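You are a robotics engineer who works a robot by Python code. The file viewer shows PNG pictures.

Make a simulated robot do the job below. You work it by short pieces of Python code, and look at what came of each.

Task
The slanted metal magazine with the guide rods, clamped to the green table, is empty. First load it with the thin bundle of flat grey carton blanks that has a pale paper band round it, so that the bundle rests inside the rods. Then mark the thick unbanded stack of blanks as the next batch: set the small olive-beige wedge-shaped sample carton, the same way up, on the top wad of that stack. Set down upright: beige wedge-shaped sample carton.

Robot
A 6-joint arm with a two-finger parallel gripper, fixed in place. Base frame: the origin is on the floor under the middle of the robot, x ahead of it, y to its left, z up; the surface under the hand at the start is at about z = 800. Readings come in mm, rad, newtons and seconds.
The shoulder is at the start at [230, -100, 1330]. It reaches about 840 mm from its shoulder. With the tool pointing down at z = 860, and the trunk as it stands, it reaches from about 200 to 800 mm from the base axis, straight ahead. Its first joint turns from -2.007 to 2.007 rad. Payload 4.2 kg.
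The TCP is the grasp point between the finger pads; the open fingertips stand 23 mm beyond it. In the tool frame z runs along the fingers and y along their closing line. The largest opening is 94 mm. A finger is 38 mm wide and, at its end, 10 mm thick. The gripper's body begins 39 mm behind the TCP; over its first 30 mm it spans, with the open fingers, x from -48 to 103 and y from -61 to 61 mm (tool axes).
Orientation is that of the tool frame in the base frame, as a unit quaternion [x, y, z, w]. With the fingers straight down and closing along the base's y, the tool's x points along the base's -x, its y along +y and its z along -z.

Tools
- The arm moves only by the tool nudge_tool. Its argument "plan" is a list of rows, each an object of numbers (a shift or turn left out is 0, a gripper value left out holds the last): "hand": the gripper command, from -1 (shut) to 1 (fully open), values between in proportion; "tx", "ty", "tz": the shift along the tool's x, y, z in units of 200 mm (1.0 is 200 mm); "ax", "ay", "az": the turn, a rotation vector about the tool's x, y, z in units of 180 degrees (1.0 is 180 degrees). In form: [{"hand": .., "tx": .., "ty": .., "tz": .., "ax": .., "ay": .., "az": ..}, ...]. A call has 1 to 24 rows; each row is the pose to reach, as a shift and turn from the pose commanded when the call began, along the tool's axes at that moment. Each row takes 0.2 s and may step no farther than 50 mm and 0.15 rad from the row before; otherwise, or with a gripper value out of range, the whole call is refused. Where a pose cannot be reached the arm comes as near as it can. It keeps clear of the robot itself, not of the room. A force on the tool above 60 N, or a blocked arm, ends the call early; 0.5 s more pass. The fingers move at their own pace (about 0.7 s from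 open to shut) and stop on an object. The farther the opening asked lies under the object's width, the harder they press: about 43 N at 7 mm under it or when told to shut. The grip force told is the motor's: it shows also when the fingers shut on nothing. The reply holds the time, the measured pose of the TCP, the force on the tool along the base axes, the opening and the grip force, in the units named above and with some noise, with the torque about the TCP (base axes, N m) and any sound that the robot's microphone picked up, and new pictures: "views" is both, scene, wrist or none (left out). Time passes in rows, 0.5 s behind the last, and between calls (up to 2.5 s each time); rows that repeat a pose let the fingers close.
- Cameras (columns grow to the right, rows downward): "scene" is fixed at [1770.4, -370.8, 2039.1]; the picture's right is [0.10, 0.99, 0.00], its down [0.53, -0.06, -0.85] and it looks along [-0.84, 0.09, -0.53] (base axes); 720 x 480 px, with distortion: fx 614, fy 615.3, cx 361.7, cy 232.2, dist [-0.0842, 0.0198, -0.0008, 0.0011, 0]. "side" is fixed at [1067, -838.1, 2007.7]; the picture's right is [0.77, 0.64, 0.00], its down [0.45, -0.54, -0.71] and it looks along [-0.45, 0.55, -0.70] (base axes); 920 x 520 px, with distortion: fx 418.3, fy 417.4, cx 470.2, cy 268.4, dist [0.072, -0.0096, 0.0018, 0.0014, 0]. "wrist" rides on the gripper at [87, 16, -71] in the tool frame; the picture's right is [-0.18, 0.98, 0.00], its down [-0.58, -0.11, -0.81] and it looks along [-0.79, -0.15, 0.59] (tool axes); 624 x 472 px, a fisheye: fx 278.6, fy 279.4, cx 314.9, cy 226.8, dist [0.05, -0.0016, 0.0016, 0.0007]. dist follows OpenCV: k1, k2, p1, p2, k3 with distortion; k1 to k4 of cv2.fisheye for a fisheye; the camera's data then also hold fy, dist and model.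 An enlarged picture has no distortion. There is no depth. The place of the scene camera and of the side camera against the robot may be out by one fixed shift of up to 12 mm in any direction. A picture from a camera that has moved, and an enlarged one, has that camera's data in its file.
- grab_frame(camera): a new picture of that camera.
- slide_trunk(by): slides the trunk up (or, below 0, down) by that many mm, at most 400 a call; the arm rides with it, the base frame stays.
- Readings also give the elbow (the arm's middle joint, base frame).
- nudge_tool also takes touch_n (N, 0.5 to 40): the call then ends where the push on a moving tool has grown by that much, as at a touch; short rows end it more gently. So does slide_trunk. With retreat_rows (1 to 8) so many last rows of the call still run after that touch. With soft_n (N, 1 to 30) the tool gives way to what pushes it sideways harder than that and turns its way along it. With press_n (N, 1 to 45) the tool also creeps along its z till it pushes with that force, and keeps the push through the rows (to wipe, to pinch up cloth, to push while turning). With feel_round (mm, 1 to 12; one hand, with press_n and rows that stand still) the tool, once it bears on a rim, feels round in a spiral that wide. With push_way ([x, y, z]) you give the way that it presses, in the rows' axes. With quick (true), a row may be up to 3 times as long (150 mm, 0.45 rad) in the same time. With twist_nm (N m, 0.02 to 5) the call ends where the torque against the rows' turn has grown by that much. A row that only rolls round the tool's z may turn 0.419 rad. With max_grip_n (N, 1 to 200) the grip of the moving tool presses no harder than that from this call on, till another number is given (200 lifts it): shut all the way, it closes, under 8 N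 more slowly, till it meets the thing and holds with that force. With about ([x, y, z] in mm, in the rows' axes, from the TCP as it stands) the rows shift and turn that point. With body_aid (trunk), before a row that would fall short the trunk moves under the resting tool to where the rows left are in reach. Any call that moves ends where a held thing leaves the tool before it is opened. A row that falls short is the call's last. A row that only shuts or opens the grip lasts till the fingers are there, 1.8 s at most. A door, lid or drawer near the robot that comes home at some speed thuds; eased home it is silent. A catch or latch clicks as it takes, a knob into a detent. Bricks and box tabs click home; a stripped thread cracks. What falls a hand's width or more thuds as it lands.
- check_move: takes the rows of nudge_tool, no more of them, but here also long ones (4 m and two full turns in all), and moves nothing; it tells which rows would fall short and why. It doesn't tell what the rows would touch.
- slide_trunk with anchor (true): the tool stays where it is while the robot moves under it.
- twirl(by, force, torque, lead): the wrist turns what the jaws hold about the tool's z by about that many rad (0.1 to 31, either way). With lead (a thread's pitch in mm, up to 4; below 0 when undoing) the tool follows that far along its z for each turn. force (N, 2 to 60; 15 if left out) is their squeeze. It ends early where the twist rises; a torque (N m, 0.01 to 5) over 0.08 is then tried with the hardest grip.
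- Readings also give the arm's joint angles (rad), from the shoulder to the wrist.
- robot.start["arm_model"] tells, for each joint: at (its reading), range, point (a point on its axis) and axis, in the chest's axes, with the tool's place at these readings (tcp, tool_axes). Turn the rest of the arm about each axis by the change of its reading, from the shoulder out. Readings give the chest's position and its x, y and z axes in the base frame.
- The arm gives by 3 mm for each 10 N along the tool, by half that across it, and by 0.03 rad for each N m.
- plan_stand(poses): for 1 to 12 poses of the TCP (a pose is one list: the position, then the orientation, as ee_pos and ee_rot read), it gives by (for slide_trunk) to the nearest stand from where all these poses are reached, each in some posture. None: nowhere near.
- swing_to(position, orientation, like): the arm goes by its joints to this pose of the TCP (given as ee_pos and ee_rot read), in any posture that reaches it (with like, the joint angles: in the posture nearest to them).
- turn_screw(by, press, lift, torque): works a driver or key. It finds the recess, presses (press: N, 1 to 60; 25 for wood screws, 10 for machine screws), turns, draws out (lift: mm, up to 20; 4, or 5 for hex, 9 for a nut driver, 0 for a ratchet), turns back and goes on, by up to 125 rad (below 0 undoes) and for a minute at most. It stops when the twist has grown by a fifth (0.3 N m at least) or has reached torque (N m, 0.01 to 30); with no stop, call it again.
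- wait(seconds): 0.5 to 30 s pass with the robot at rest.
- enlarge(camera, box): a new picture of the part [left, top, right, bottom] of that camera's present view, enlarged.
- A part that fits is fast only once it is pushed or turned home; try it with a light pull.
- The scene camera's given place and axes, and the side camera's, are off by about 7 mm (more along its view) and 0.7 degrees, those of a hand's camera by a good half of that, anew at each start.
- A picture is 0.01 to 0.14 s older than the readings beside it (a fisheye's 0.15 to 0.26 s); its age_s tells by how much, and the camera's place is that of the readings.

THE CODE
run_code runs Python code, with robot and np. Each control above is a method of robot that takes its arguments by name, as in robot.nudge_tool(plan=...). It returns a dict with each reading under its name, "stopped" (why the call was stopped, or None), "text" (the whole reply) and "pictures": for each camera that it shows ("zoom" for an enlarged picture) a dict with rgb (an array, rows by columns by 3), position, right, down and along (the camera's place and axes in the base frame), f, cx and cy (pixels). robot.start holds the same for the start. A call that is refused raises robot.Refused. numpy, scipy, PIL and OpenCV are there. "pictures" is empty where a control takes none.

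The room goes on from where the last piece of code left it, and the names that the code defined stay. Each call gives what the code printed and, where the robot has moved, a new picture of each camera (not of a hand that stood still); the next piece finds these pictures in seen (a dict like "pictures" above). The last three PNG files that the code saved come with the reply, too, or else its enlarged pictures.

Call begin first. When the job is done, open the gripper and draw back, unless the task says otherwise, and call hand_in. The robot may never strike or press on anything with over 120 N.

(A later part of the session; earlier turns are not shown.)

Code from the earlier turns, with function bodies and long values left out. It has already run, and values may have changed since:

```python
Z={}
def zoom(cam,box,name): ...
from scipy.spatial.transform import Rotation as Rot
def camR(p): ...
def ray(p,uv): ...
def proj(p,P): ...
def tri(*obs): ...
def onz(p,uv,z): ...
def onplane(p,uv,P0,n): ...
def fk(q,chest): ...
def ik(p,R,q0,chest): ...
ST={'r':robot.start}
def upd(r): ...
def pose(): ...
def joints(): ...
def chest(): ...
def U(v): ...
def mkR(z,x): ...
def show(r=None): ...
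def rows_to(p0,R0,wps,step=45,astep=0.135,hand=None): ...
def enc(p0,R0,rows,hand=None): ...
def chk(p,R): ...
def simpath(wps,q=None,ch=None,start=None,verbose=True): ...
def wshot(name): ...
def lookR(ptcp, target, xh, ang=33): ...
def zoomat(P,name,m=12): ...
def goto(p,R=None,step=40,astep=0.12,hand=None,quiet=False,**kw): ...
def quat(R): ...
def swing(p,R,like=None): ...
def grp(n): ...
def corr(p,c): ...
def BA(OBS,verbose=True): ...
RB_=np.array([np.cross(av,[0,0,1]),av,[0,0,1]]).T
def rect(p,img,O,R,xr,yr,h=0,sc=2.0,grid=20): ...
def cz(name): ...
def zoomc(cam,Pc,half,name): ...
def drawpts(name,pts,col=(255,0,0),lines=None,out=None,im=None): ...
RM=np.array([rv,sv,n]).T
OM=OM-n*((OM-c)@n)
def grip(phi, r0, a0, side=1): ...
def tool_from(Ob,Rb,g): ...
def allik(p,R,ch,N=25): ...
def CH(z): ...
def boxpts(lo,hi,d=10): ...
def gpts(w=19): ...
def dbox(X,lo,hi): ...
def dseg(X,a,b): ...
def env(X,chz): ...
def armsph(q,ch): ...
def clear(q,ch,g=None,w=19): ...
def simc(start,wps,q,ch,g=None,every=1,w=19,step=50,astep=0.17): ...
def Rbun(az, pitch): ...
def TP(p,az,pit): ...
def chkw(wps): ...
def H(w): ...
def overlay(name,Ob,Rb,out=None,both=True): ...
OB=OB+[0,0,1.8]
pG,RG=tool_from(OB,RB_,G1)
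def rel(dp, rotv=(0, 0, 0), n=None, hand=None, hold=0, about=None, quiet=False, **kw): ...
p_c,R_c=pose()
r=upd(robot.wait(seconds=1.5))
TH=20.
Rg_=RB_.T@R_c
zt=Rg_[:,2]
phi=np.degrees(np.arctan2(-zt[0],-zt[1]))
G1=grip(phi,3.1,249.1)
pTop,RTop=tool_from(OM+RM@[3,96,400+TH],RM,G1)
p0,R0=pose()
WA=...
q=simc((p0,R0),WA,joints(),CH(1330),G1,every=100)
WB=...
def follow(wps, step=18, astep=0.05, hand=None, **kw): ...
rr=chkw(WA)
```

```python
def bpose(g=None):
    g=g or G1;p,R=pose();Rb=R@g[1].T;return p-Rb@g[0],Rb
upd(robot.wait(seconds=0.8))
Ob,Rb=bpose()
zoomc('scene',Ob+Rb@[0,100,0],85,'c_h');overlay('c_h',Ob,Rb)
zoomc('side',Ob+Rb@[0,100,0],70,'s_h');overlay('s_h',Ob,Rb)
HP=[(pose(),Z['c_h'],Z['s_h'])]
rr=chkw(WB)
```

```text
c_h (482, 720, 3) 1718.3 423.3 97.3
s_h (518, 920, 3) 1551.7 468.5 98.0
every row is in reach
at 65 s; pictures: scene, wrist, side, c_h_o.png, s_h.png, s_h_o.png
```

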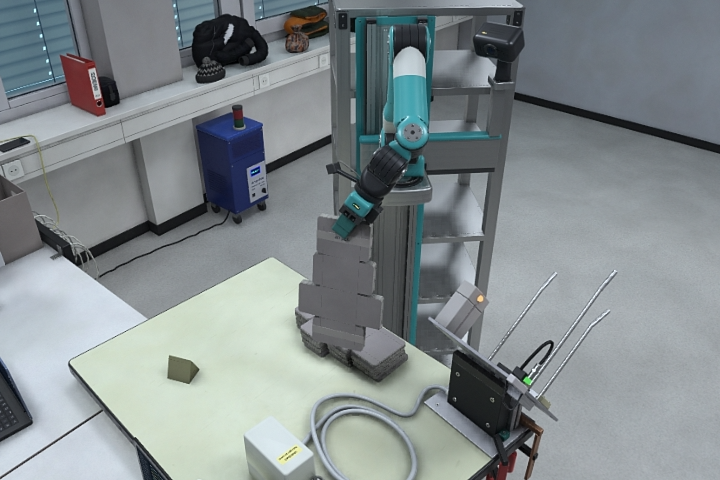

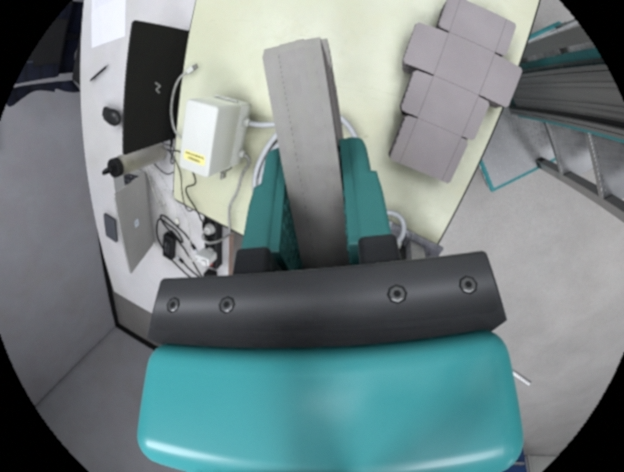

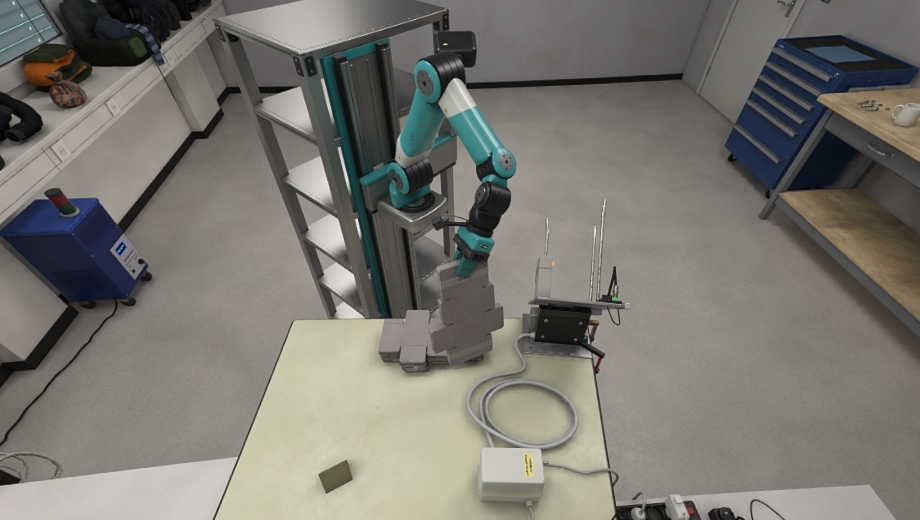

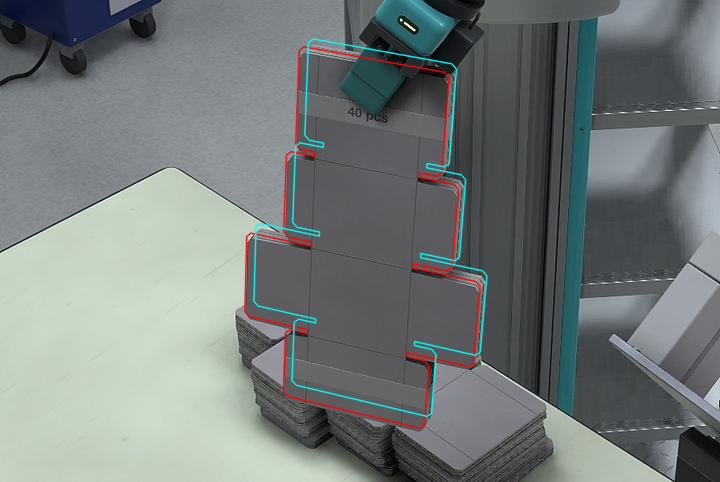

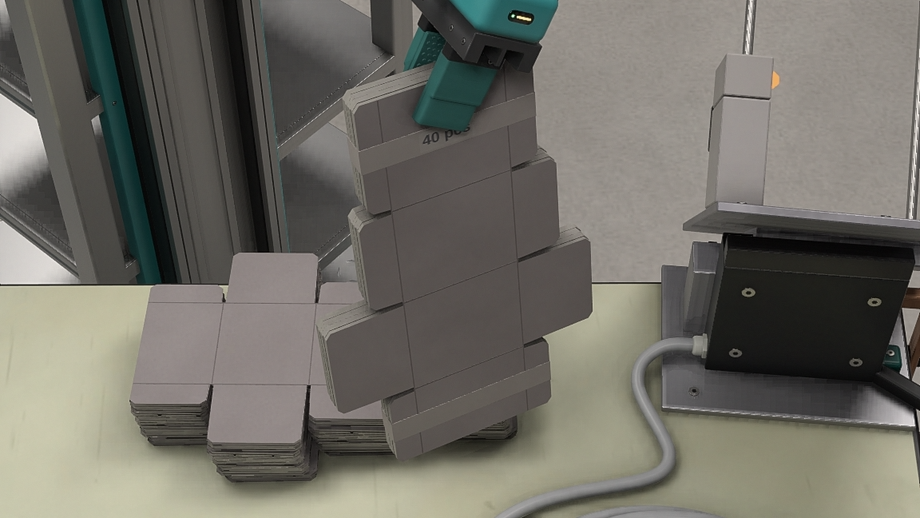

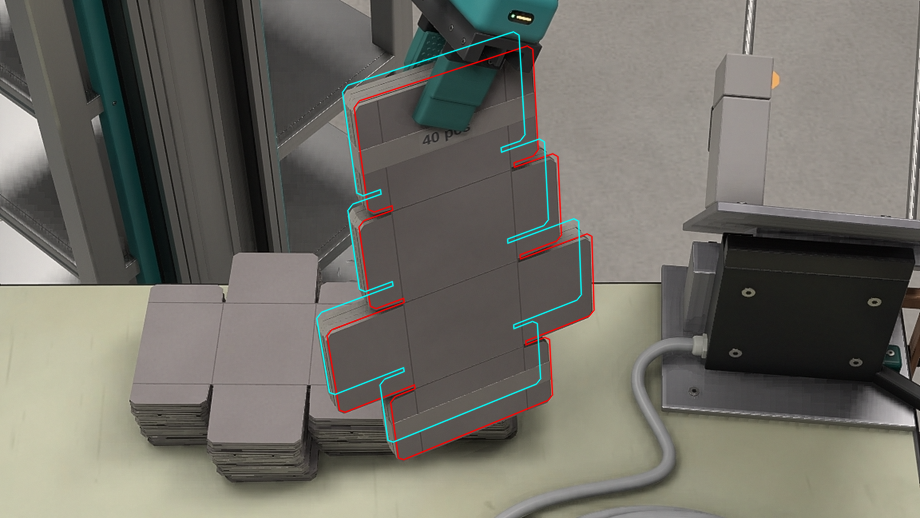

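```python
ok=follow(WB)
upd(robot.wait(seconds=1.0))
def mrep():
    Ob,Rb=bpose();print('bundle N in mag',RM.T@(Ob-OM)-[0,0,TH],'rot deg',np.degrees(Rot.from_matrix(RM.T@Rb).as_rotvec()).round(2).tolist())
mrep()
Ob,Rb=bpose()
zoomc('scene',Ob+Rb@[0,60,-60],90,'c_h');overlay('c_h',Ob,Rb)
zoomc('side',Ob+Rb@[0,60,-60],60,'s_h');overlay('s_h',Ob,Rb)
```

```text
t 69.9 pos [ 598.9 -282.8 1427.6] F [ 0.5  0.7 -7.1] T [-0.13, 0.27, 0.04] w 19.7 ff 43.0 stop None 
   q [0.4, -0.04, 0.0, 2.068, 0.113, 0.55, -2.532] chest z 1329.5
   err 1.7
t 75.3 pos [ 590.2 -206.4 1518.8] F [-0.2  0.2 -6.9] T [-0.65, 0.01, -0.05] w 19.7 ff 43.4 stop None 
   q [0.826, 0.052, 0.0, 1.77, -1.257, 0.764, -2.578] chest z 1329.5
   err 1.9
t 81.6 pos [ 598.   128.  1467.4] F [-0.2 -0.6 -7.1] T [-0.64, -0.31, 0.01] w 19.7 ff 43.1 stop None 
   q [-0.106, 0.134, 0.0, 1.874, -0.965, 0.538, -2.618] chest z 1329.5
   err 1.9
t 85.1 pos [ 630.7  256.1 1337.9] F [ 0.3  0.3 -6.4] T [-0.67, -0.4, 0.02] w 19.7 ff 43.0 stop None 
   q [-0.433, 0.48, 0.0, 1.812, -0.677, 0.232, -2.71] chest z 1329.5
   err 3.4
bundle N in mag [ -0.9  97.  401.3] rot deg [-0.26, -0.21, -0.24]
c_h (482, 720, 3) 1587.5 -234.0 171.7
s_h (518, 920, 3) 1810.0 10.9 558.0
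at 86 s; pictures: scene, wrist, side, c_h_o.png, s_h.png, s_h_o.png
```

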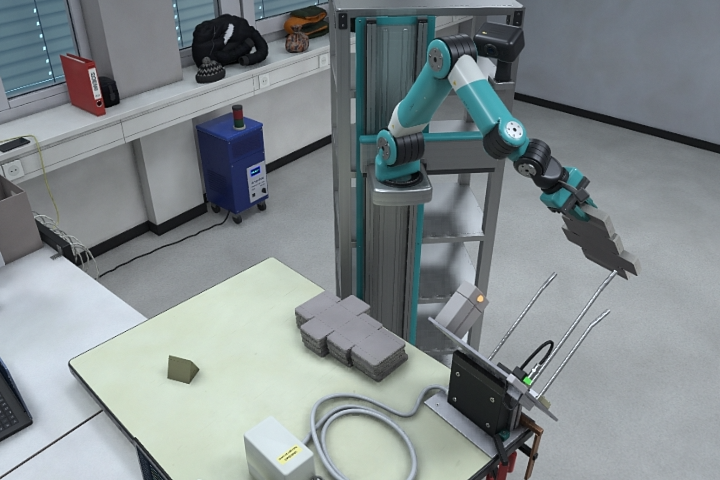

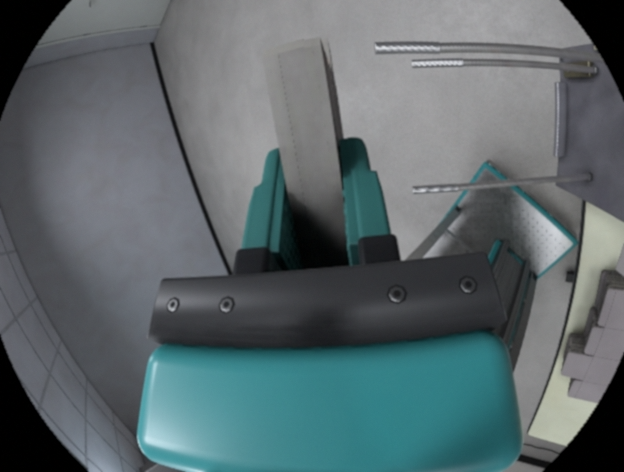

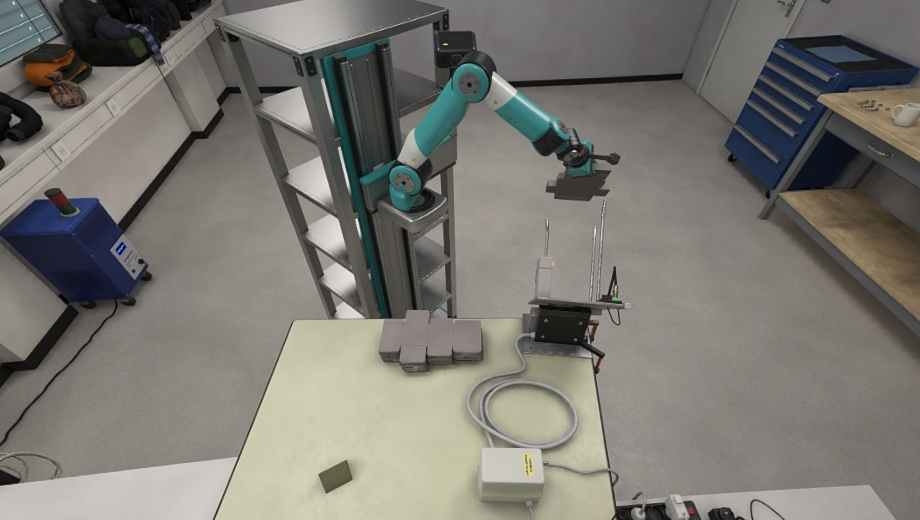

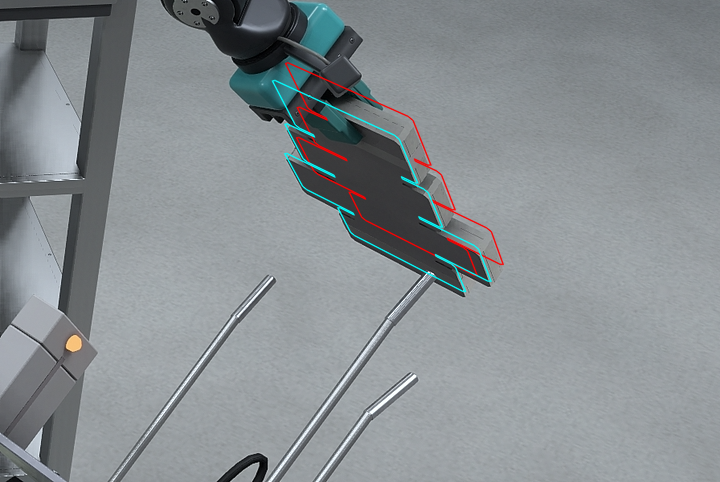

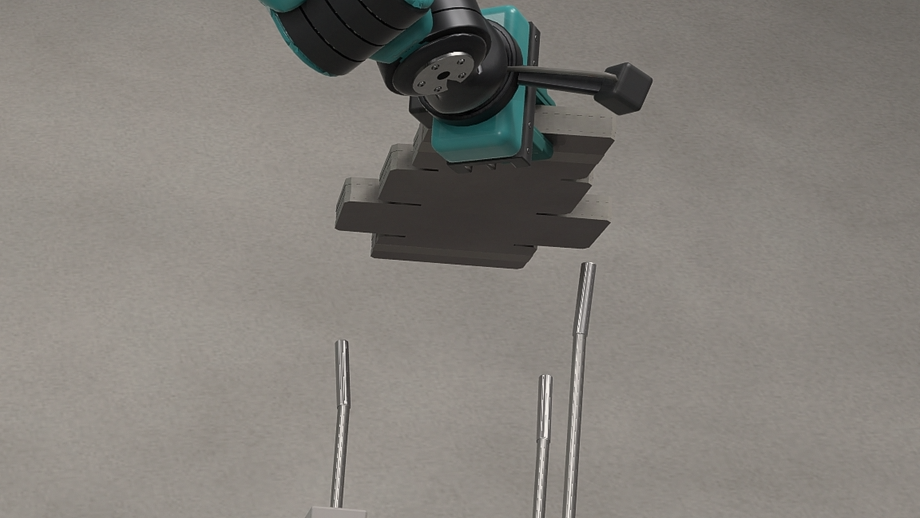

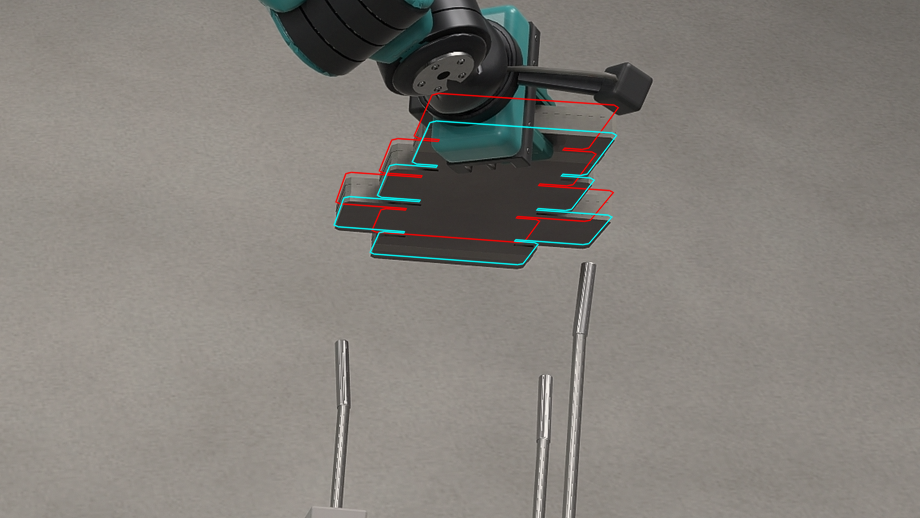

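```python
r=upd(robot.slide_trunk(by=-180,anchor=True));show(r);mrep()
def tomag(r_,s_,h,tilt=0,yaw=0,step=10,**kw):
    Rb=RM@Rot.from_euler('zx',[yaw,tilt],degrees=True).as_matrix()
    Ob=OM+RM@[r_,s_,h]+Rb@[0,0,TH]
    r=goto(*tool_from(Ob,Rb,G1),step=step,astep=0.02,**kw);mrep();return r
r=tomag(3,90,375)
if r['ok']: r=tomag(3,91,335,touch_n=3)
upd(robot.wait(seconds=0.8))
Ob,Rb=bpose()
zoomc('scene',Ob+Rb@[-60,60,-30],55,'c_h')
zoomc('side',Ob+Rb@[0,60,-30],40,'s_h')
zoom('wrist',[230,0,450,220],'w_h')
```

```text
t 89.4 pos [ 630.7  255.9 1337.2] F [-0.6 -0.2 -6.9] T [-0.64, -0.36, -0.03] w 19.7 ff 42.8 stop None 
   q [-0.408, 0.34, 0.0, 1.393, -0.88, 0.641, -2.295] chest z 1150.0
bundle N in mag [ -0.8  97.4 400.3] rot deg [-0.26, -0.21, -0.24]
t 90.4 pos [ 635.7  242.4 1316.6] F [-0.2 -0.7 -6.2] T [-0.61, -0.38, -0.03] w 19.7 ff 43.5 stop None 
   q [-0.375, 0.344, 0.0, 1.459, -0.878, 0.611, -2.367] chest z 1150.0
   err mm 0.6 rad 0.008
bundle N in mag [  5.   90.1 374.4] rot deg [0.23, 0.0, 0.38]
t 92.4 pos [ 652.3  215.9 1292.4] F [ 0.2  0.3 -7.4] T [-0.64, -0.41, 0.01] w 19.7 ff 43.1 stop None 
   q [-0.3, 0.368, 0.0, 1.518, -0.901, 0.565, -2.461] chest z 1150.0
   err mm 1.2 rad 0.006
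bundle N in mag [  3.7  91.  336.3] rot deg [-0.1, 0.31, -0.04]
c_h (482, 720, 3) 2572.2 -653.6 35.7
s_h (518, 920, 3) 2707.5 -203.9 636.2
w_h (624, 624, 3) 580.5 234.5 638.1
at 93 s; pictures: scene, wrist, side, c_h.png, s_h.png, w_h.png
```

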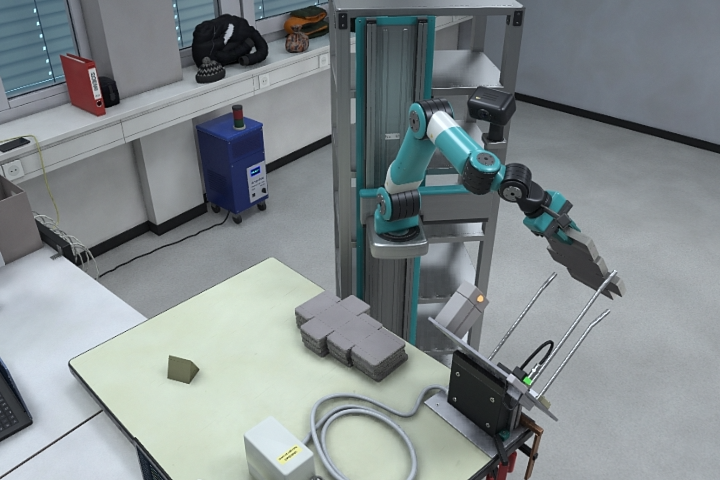

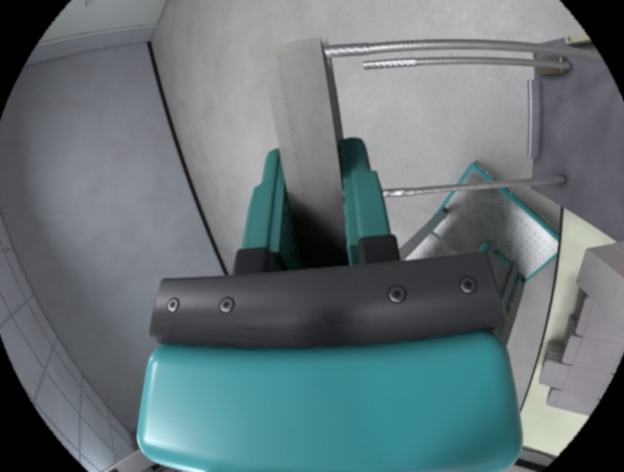

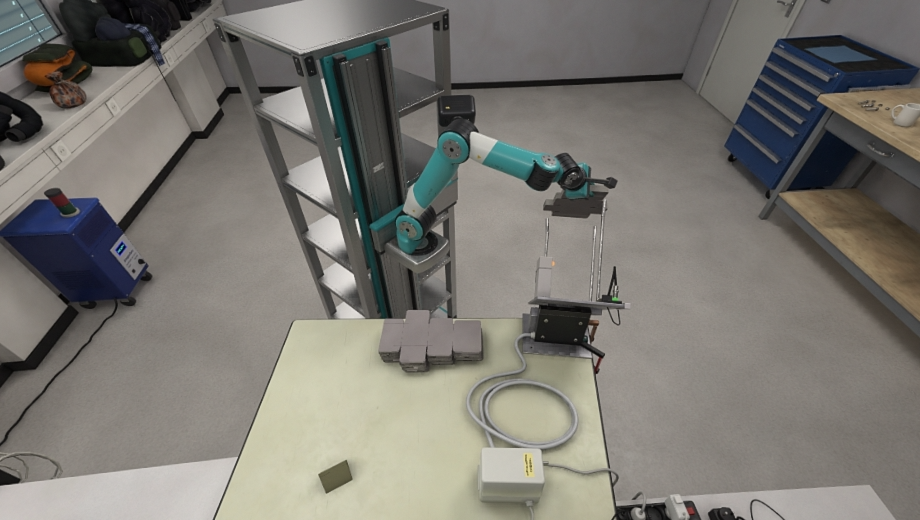

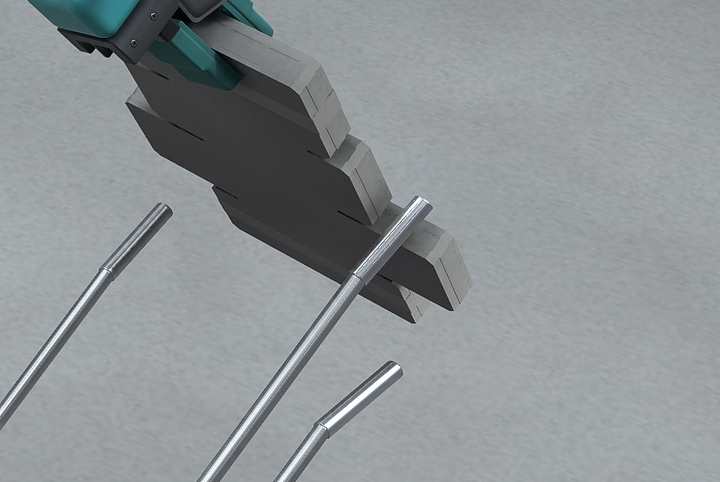

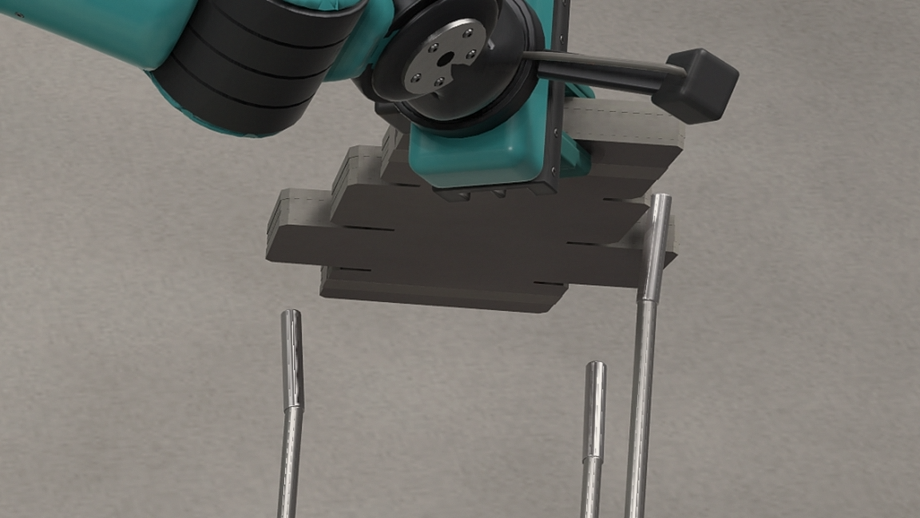

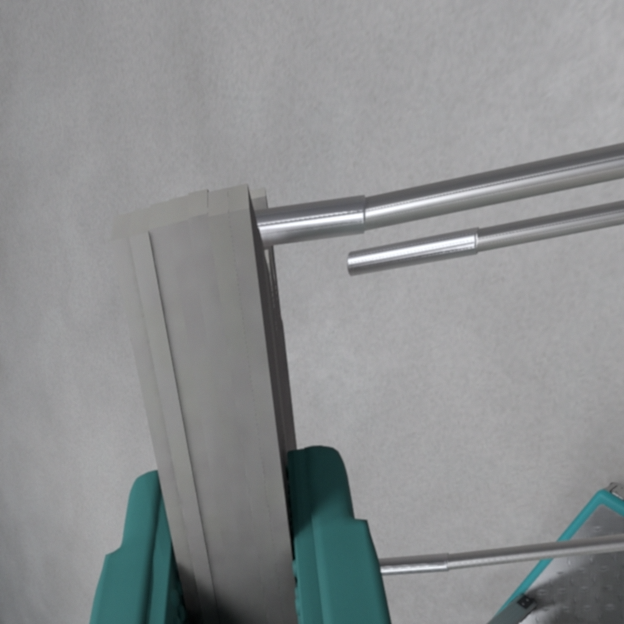

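```python
r=tomag(3,94,280,touch_n=3)
if r['ok']: r=tomag(3,97,245,touch_n=3)
if r['ok']: r=tomag(3,97,200,touch_n=3)
upd(robot.wait(seconds=0.8));print(ST['r']['text'].split('\n')[4:6])
Ob,Rb=bpose()
zoomc('scene',Ob+Rb@[-60,60,-30],55,'c_h')
zoomc('side',Ob+Rb@[0,60,-30],40,'s_h')
```

```text
t 95.9 pos [ 678.8  177.4 1258.9] F [ 1.   0.1 -7. ] T [-0.66, -0.39, -0.04] w 19.7 ff 43.2 stop None 
   q [-0.201, 0.417, 0.0, 1.557, -0.93, 0.538, -2.566] chest z 1150.0
   err mm 1.7 rad 0.007
bundle N in mag [  0.7  94.3 278.6] rot deg [-0.05, -0.1, -0.38]
t 97.5 pos [ 685.9  166.  1250.3] F [ 1.5 -1.7 -5.1] T [-0.57, -0.32, 0.0] w 19.7 ff 43.3 stop stopped in row 3: the force on the tool changed by as much as was asked; the commanded pose now lies on the row's line, as far along as the tool got 
   q [-0.169, 0.44, 0.0, 1.557, -0.948, 0.536, -2.59] chest z 1150.0
   err mm 17.6 rad 0.008
!! NOT REACHED clock: 97.5
ee_pos: [685.9, 166.0, 1250.3]
ee_rot: [0.898, 0.172, 0.14, -0.379]
ft_force: [1.5, -1.7, -5.1]
wrist_torque: [-0.57, -0.32, 0.0]
grip_width: 19.7
finger_force: 43.3
joint angles: [-0.169, 0.44, 0.0, 1.557, -0.948, 0.536, -2.59]
elbow: [409.8, -68.8, 1451.8]
joints allow a turn about the tool's z of: [5.585, -0.349]
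trunk travel left (down, up): [-745.0, 245.0]
chest position: [230.6, 0.2, 1150.0]
chest axes: [[1.0, -0.0001, -0.0003], [0.0001, 1.0, 0.0], [0.0003, 0.0, 1.0]]
stopped in row 3: the force on the tool changed by as much as was asked; the commanded pose now lies on the r
bundle N in mag [  2.9  96.  264.2] rot deg [-0.38, -0.3, 0.07]
['mean force: [0.72, -0.38, -5.53]', 'wrist_torque: [-0.56, -0.26, 0.04]']
c_h (482, 720, 3) 2581.3 -583.8 -66.8
s_h (518, 920, 3) 2704.8 -197.1 506.9
at 98 s; pictures: scene, wrist, side, c_h.png, s_h.png
```

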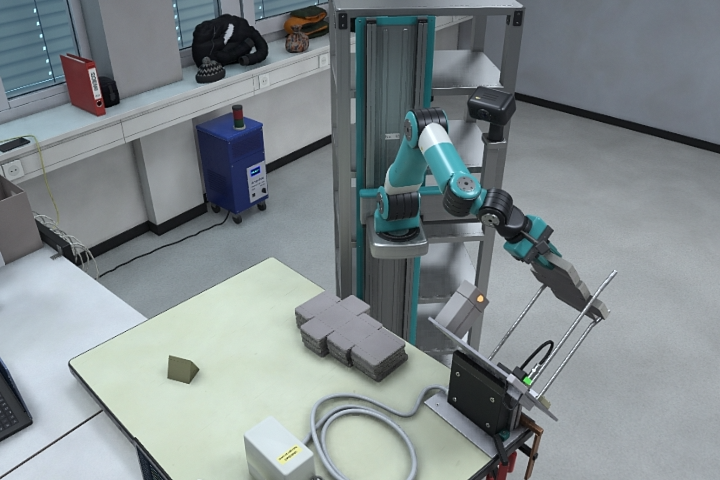

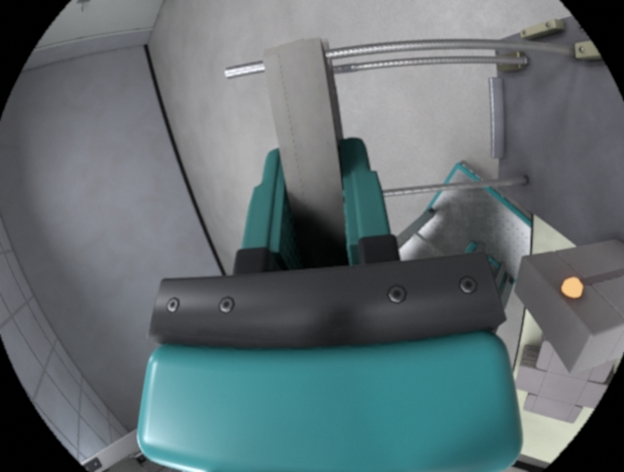

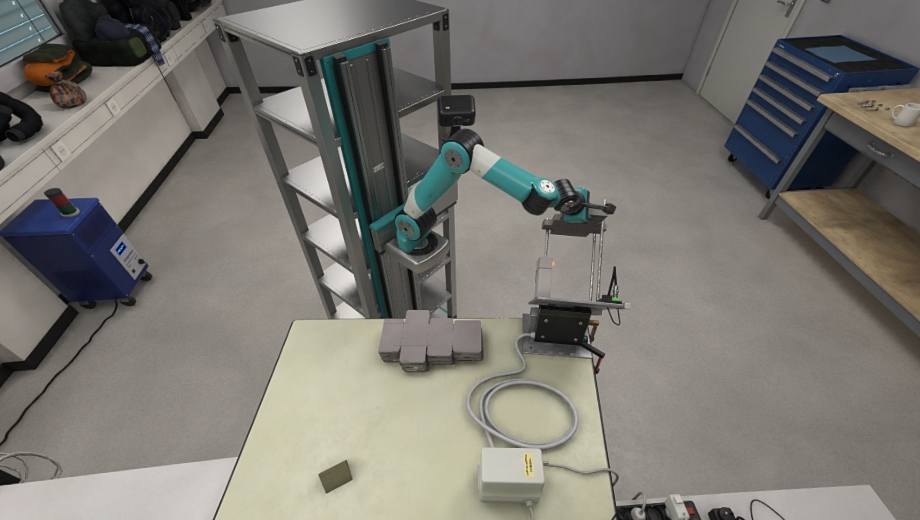

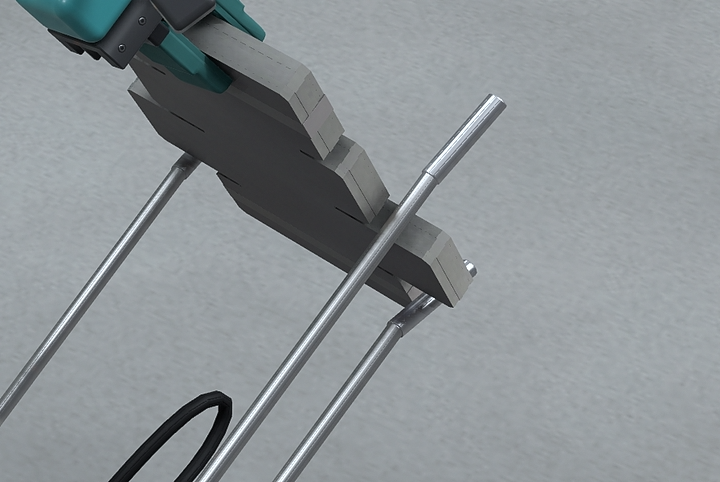

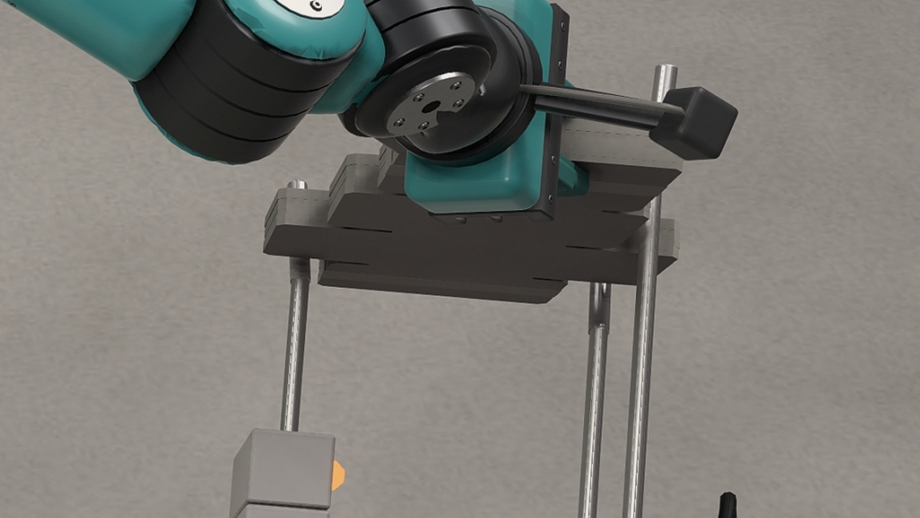

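```python
WT=7.26
def meanF(r):
    for l in r['text'].split('\n'):
        if l.startswith('mean force'): return np.array(eval(l.split(':')[1]))
def frep(t=1.0):
    r=upd(robot.wait(seconds=t));F=meanF(r)+[0,0,WT];Ob,Rb=bpose();com=Ob+Rb@[1,89,-10]-pose()[0]
    T=np.array(r['wrist_torque'])-np.cross(com/1000,[0,0,-WT])
    print('  contact F(r,s,n)',RM.T@F,'T',(RM.T@T).round(2).tolist(),'N',RM.T@(Ob-OM)-RM.T@Rb@[0,0,TH],'rot',np.degrees(Rot.from_matrix(RM.T@Rb).as_rotvec()).round(2).tolist());return RM.T@F
frep()
for i in range(6):
    rel(RM@[0,2,0],n=2,quiet=True,touch_n=2.5);F=frep()
    if F[1]<-0.8: break
Ob,Rb=bpose()
zoomc('scene',Ob+Rb@[-85,45,-10],25,'c_h')
```

```text
contact F(r,s,n) [-0.5  1.9  0.6] T [-0.15, -0.02, 0.08] N [  2.8  96.  264. ] rot [-0.3, -0.17, 0.01]
  contact F(r,s,n) [-0.  -0.2  0.1] T [-0.01, -0.0, 0.02] N [  1.8  97.  262.3] rot [-0.05, -0.03, -0.24]
  contact F(r,s,n) [0.2 0.  0.2] T [-0.01, -0.0, 0.0] N [  2.8  99.3 262.2] rot [-0.05, -0.03, -0.24]
  contact F(r,s,n) [-0.2 -0.1  0.2] T [-0.02, -0.04, 0.04] N [  1.7 100.7 262.3] rot [-0.05, -0.03, -0.24]
  contact F(r,s,n) [-0.2 -0.2  0.1] T [-0.01, 0.0, 0.03] N [  1.5 102.6 261.6] rot [-0.05, -0.03, -0.24]
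  contact F(r,s,n) [ 0.1 -0.2 -0. ] T [0.0, -0.0, -0.02] N [  0.9 104.2 262. ] rot [-0.05, -0.03, -0.24]
  contact F(r,s,n) [-0.4 -1.4 -0.1] T [0.01, -0.01, 0.05] N [  1.3 106.4 263.4] rot [-0.09, -0.06, -0.13]
c_h (482, 720, 3) 5661.0 -1833.8 -421.2
at 109 s; pictures: scene, wrist, side, c_h.png
```

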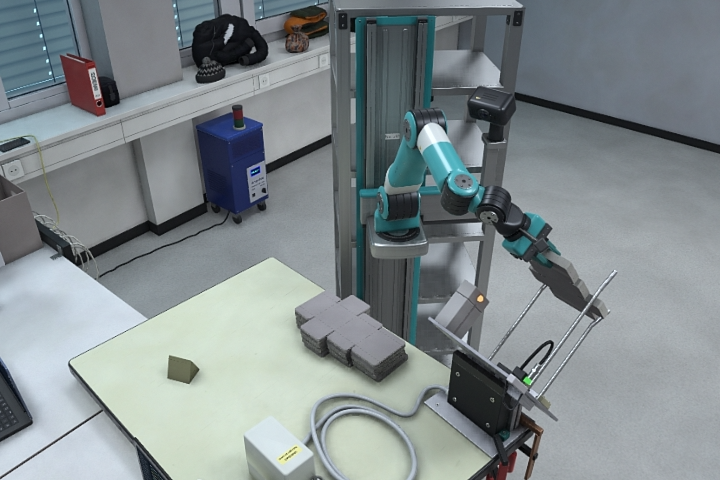

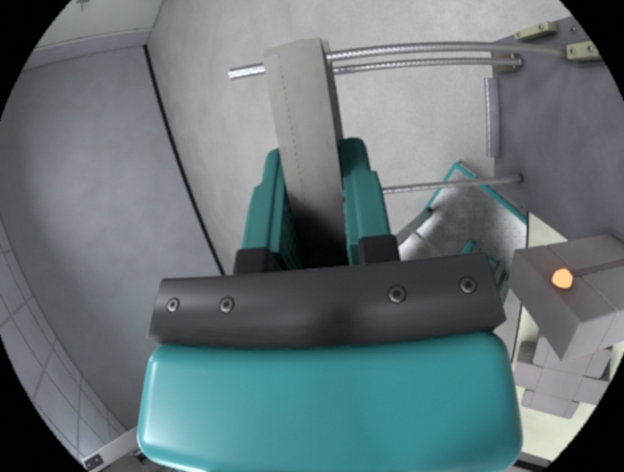

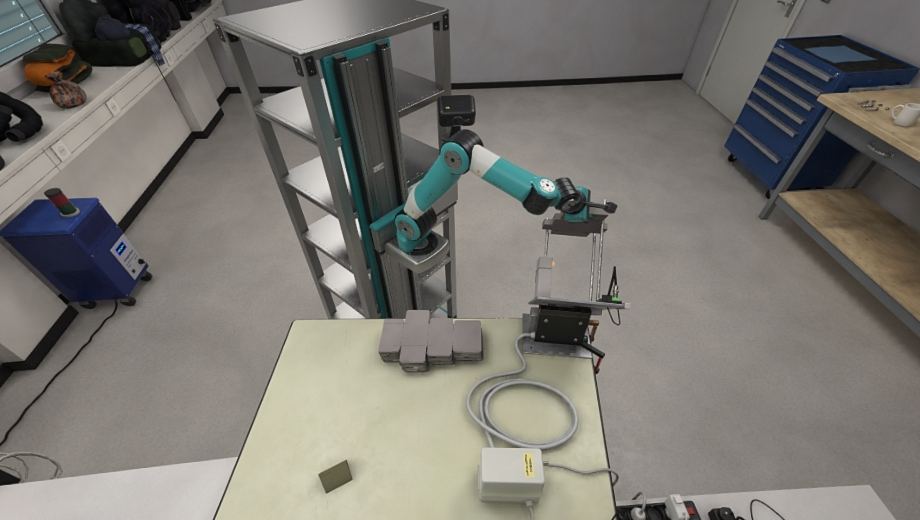

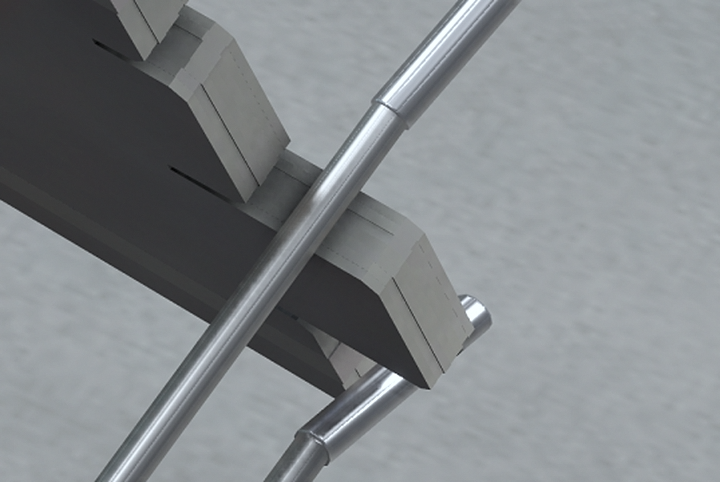

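```python
def magpos():
    Ob,Rb=bpose();return RM.T@(Ob-OM)-RM.T@Rb@[0,0,TH]
def magrel(tg,**kw):
    d=np.array(tg)-magpos();return rel(RM@d,quiet=True,**kw)
rel(RM@[1,-3,0],n=2,quiet=True);frep(0.6)
for h in [235,200,160]:
    r=magrel([3,103,h],touch_n=3.5);print(r['stopped']);F=frep(0.7)
    if r['stopped'] or np.linalg.norm(F)>2: break
Ob,Rb=bpose()
zoomc('scene',Ob+Rb@[0,120,-30],60,'c_h')
zoomc('side',Ob+Rb@[0,160,-30],45,'s_h')
```

```text
contact F(r,s,n) [-0.1 -0.2  0.2] T [0.03, 0.01, 0.03] N [  3.  104.3 263.3] rot [-0.05, -0.03, -0.24]
None
  contact F(r,s,n) [-0.1  0.   0.3] T [-0.02, 0.03, -0.02] N [  2.4 102.5 234.5] rot [-0.05, -0.03, -0.24]
None
  contact F(r,s,n) [-0.2  0.1 -0.1] T [-0.0, -0.01, 0.0] N [  3.7 103.5 198.8] rot [-0.05, -0.03, -0.24]
None
  contact F(r,s,n) [0.4 0.2 0. ] T [0.02, 0.0, -0.0] N [  3.2 103.8 161.3] rot [-0.01, -0.0, -0.34]
c_h (482, 720, 3) 2393.7 -305.5 -86.6
s_h (518, 920, 3) 2401.3 -142.1 335.7
at 118 s; pictures: scene, wrist, side, c_h.png, s_h.png
```

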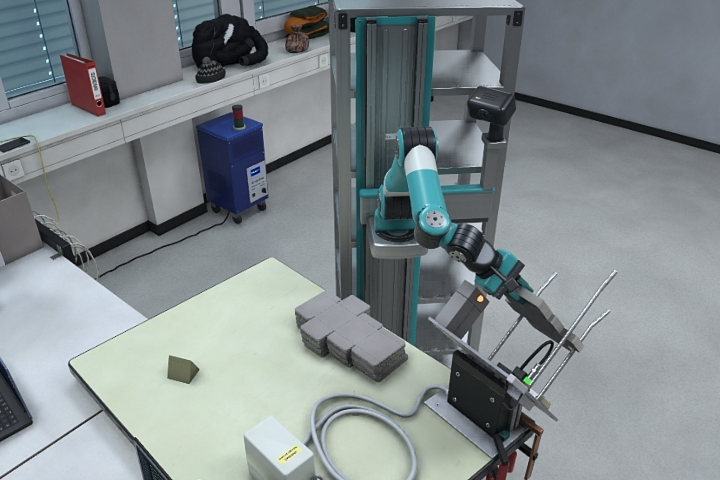

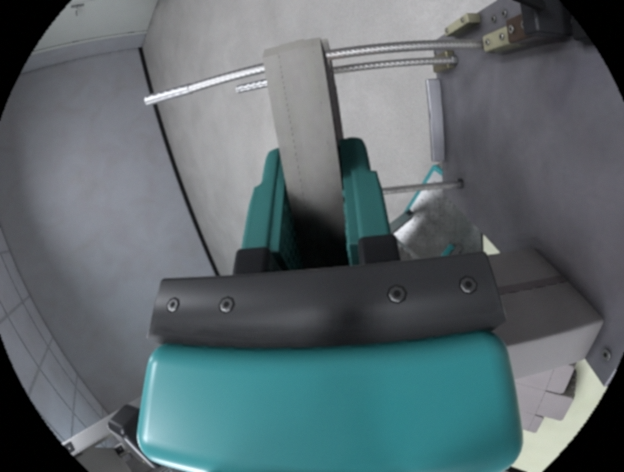

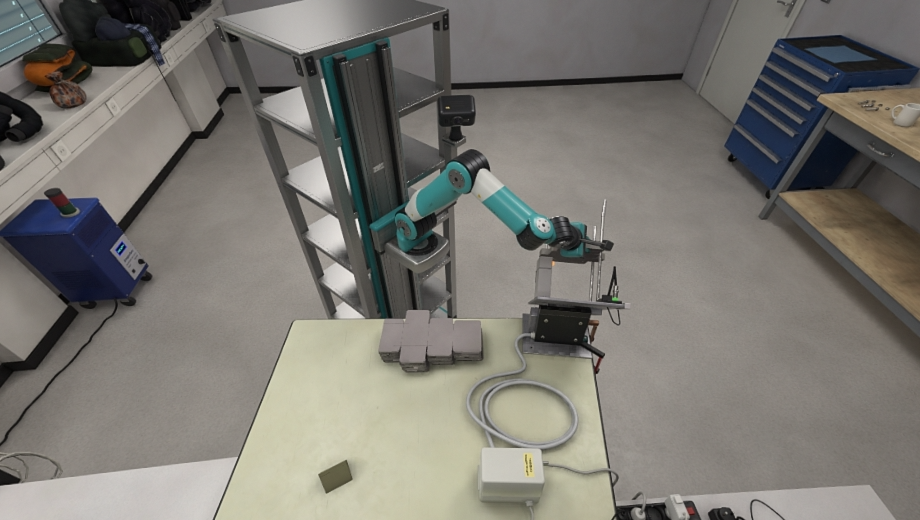

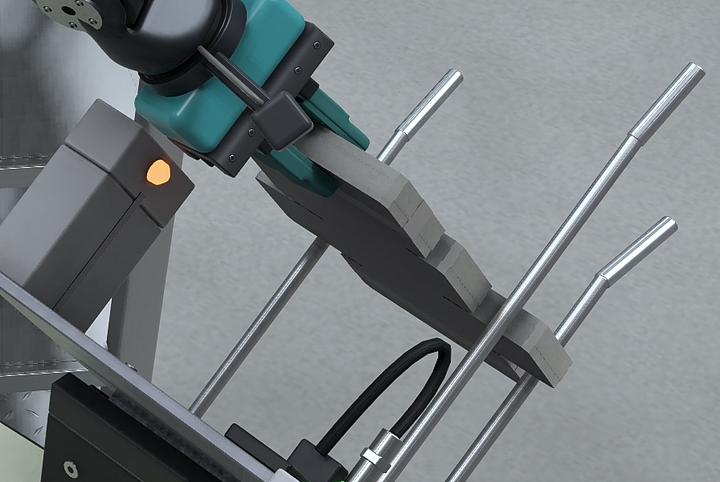

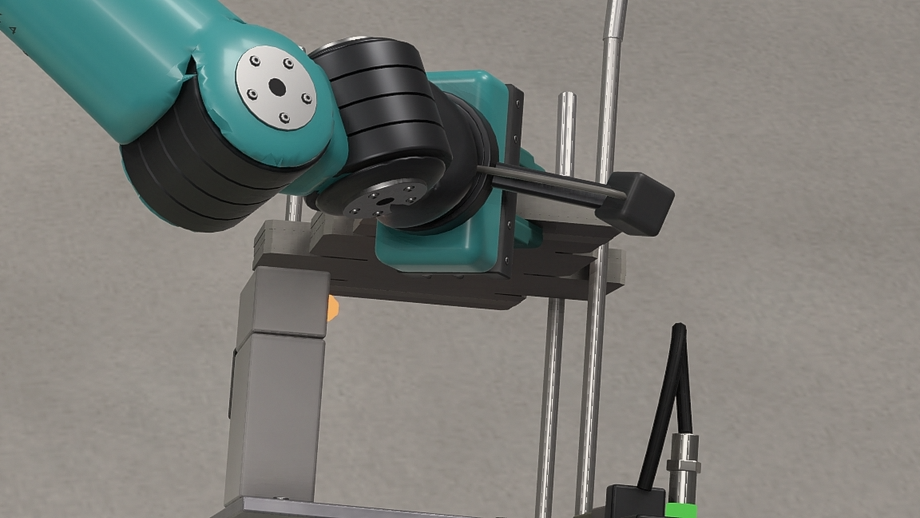

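```python
for h in [135,110,85,62]:
    r=magrel([1.5,103,h],touch_n=3.5);print(r['stopped']);F=frep(0.7)
    if r['stopped'] or np.linalg.norm(F)>2: break
show();print(clear(joints(),chest(),G1))
Ob,Rb=bpose()
zoomc('scene',Ob+Rb@[0,120,-30],60,'c_h')
zoomc('side',Ob+Rb@[0,200,-30],40,'s_h')
zoom('wrist',[280,0,624,330],'w_h')
```

```text
None
  contact F(r,s,n) [ 0. -0.  0.] T [-0.01, -0.01, -0.03] N [  0.4 101.4 135.5] rot [-0.01, 0.07, -0.19]
None
  contact F(r,s,n) [ 0.  -0.1 -0. ] T [0.0, 0.01, -0.01] N [  3.  104.6 109.3] rot [0.04, -0.2, -0.24]
None
  contact F(r,s,n) [ 0.2 -0.2  0.2] T [-0.01, 0.02, -0.01] N [  1.5 102.1  84.8] rot [0.04, -0.2, -0.24]
None
  contact F(r,s,n) [ 0.  -0.1  0. ] T [-0.02, -0.01, -0.02] N [ -0.3 104.   61.6] rot [0.04, -0.2, -0.24]
t 126.6 pos [ 775.    31.5 1130.4] F [ 0.4  0.3 -6.7] T [-0.6, -0.38, -0.02] w 19.7 ff 42.8 stop None 
   q [0.122, 0.785, 0.0, 1.386, -1.063, 0.565, -2.857] chest z 1150.0
{'grip': ('sbox', 12), 'arm': ('sbox', 37), 'bundle': ('rods', 0)}
c_h (482, 720, 3) 2400.5 -212.7 -225.7
s_h (518, 920, 3) 2707.5 -229.5 151.5
w_h (624, 624, 3) 225.6 140.0 483.6
at 127 s; pictures: scene, wrist, side, c_h.png, s_h.png, w_h.png
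```

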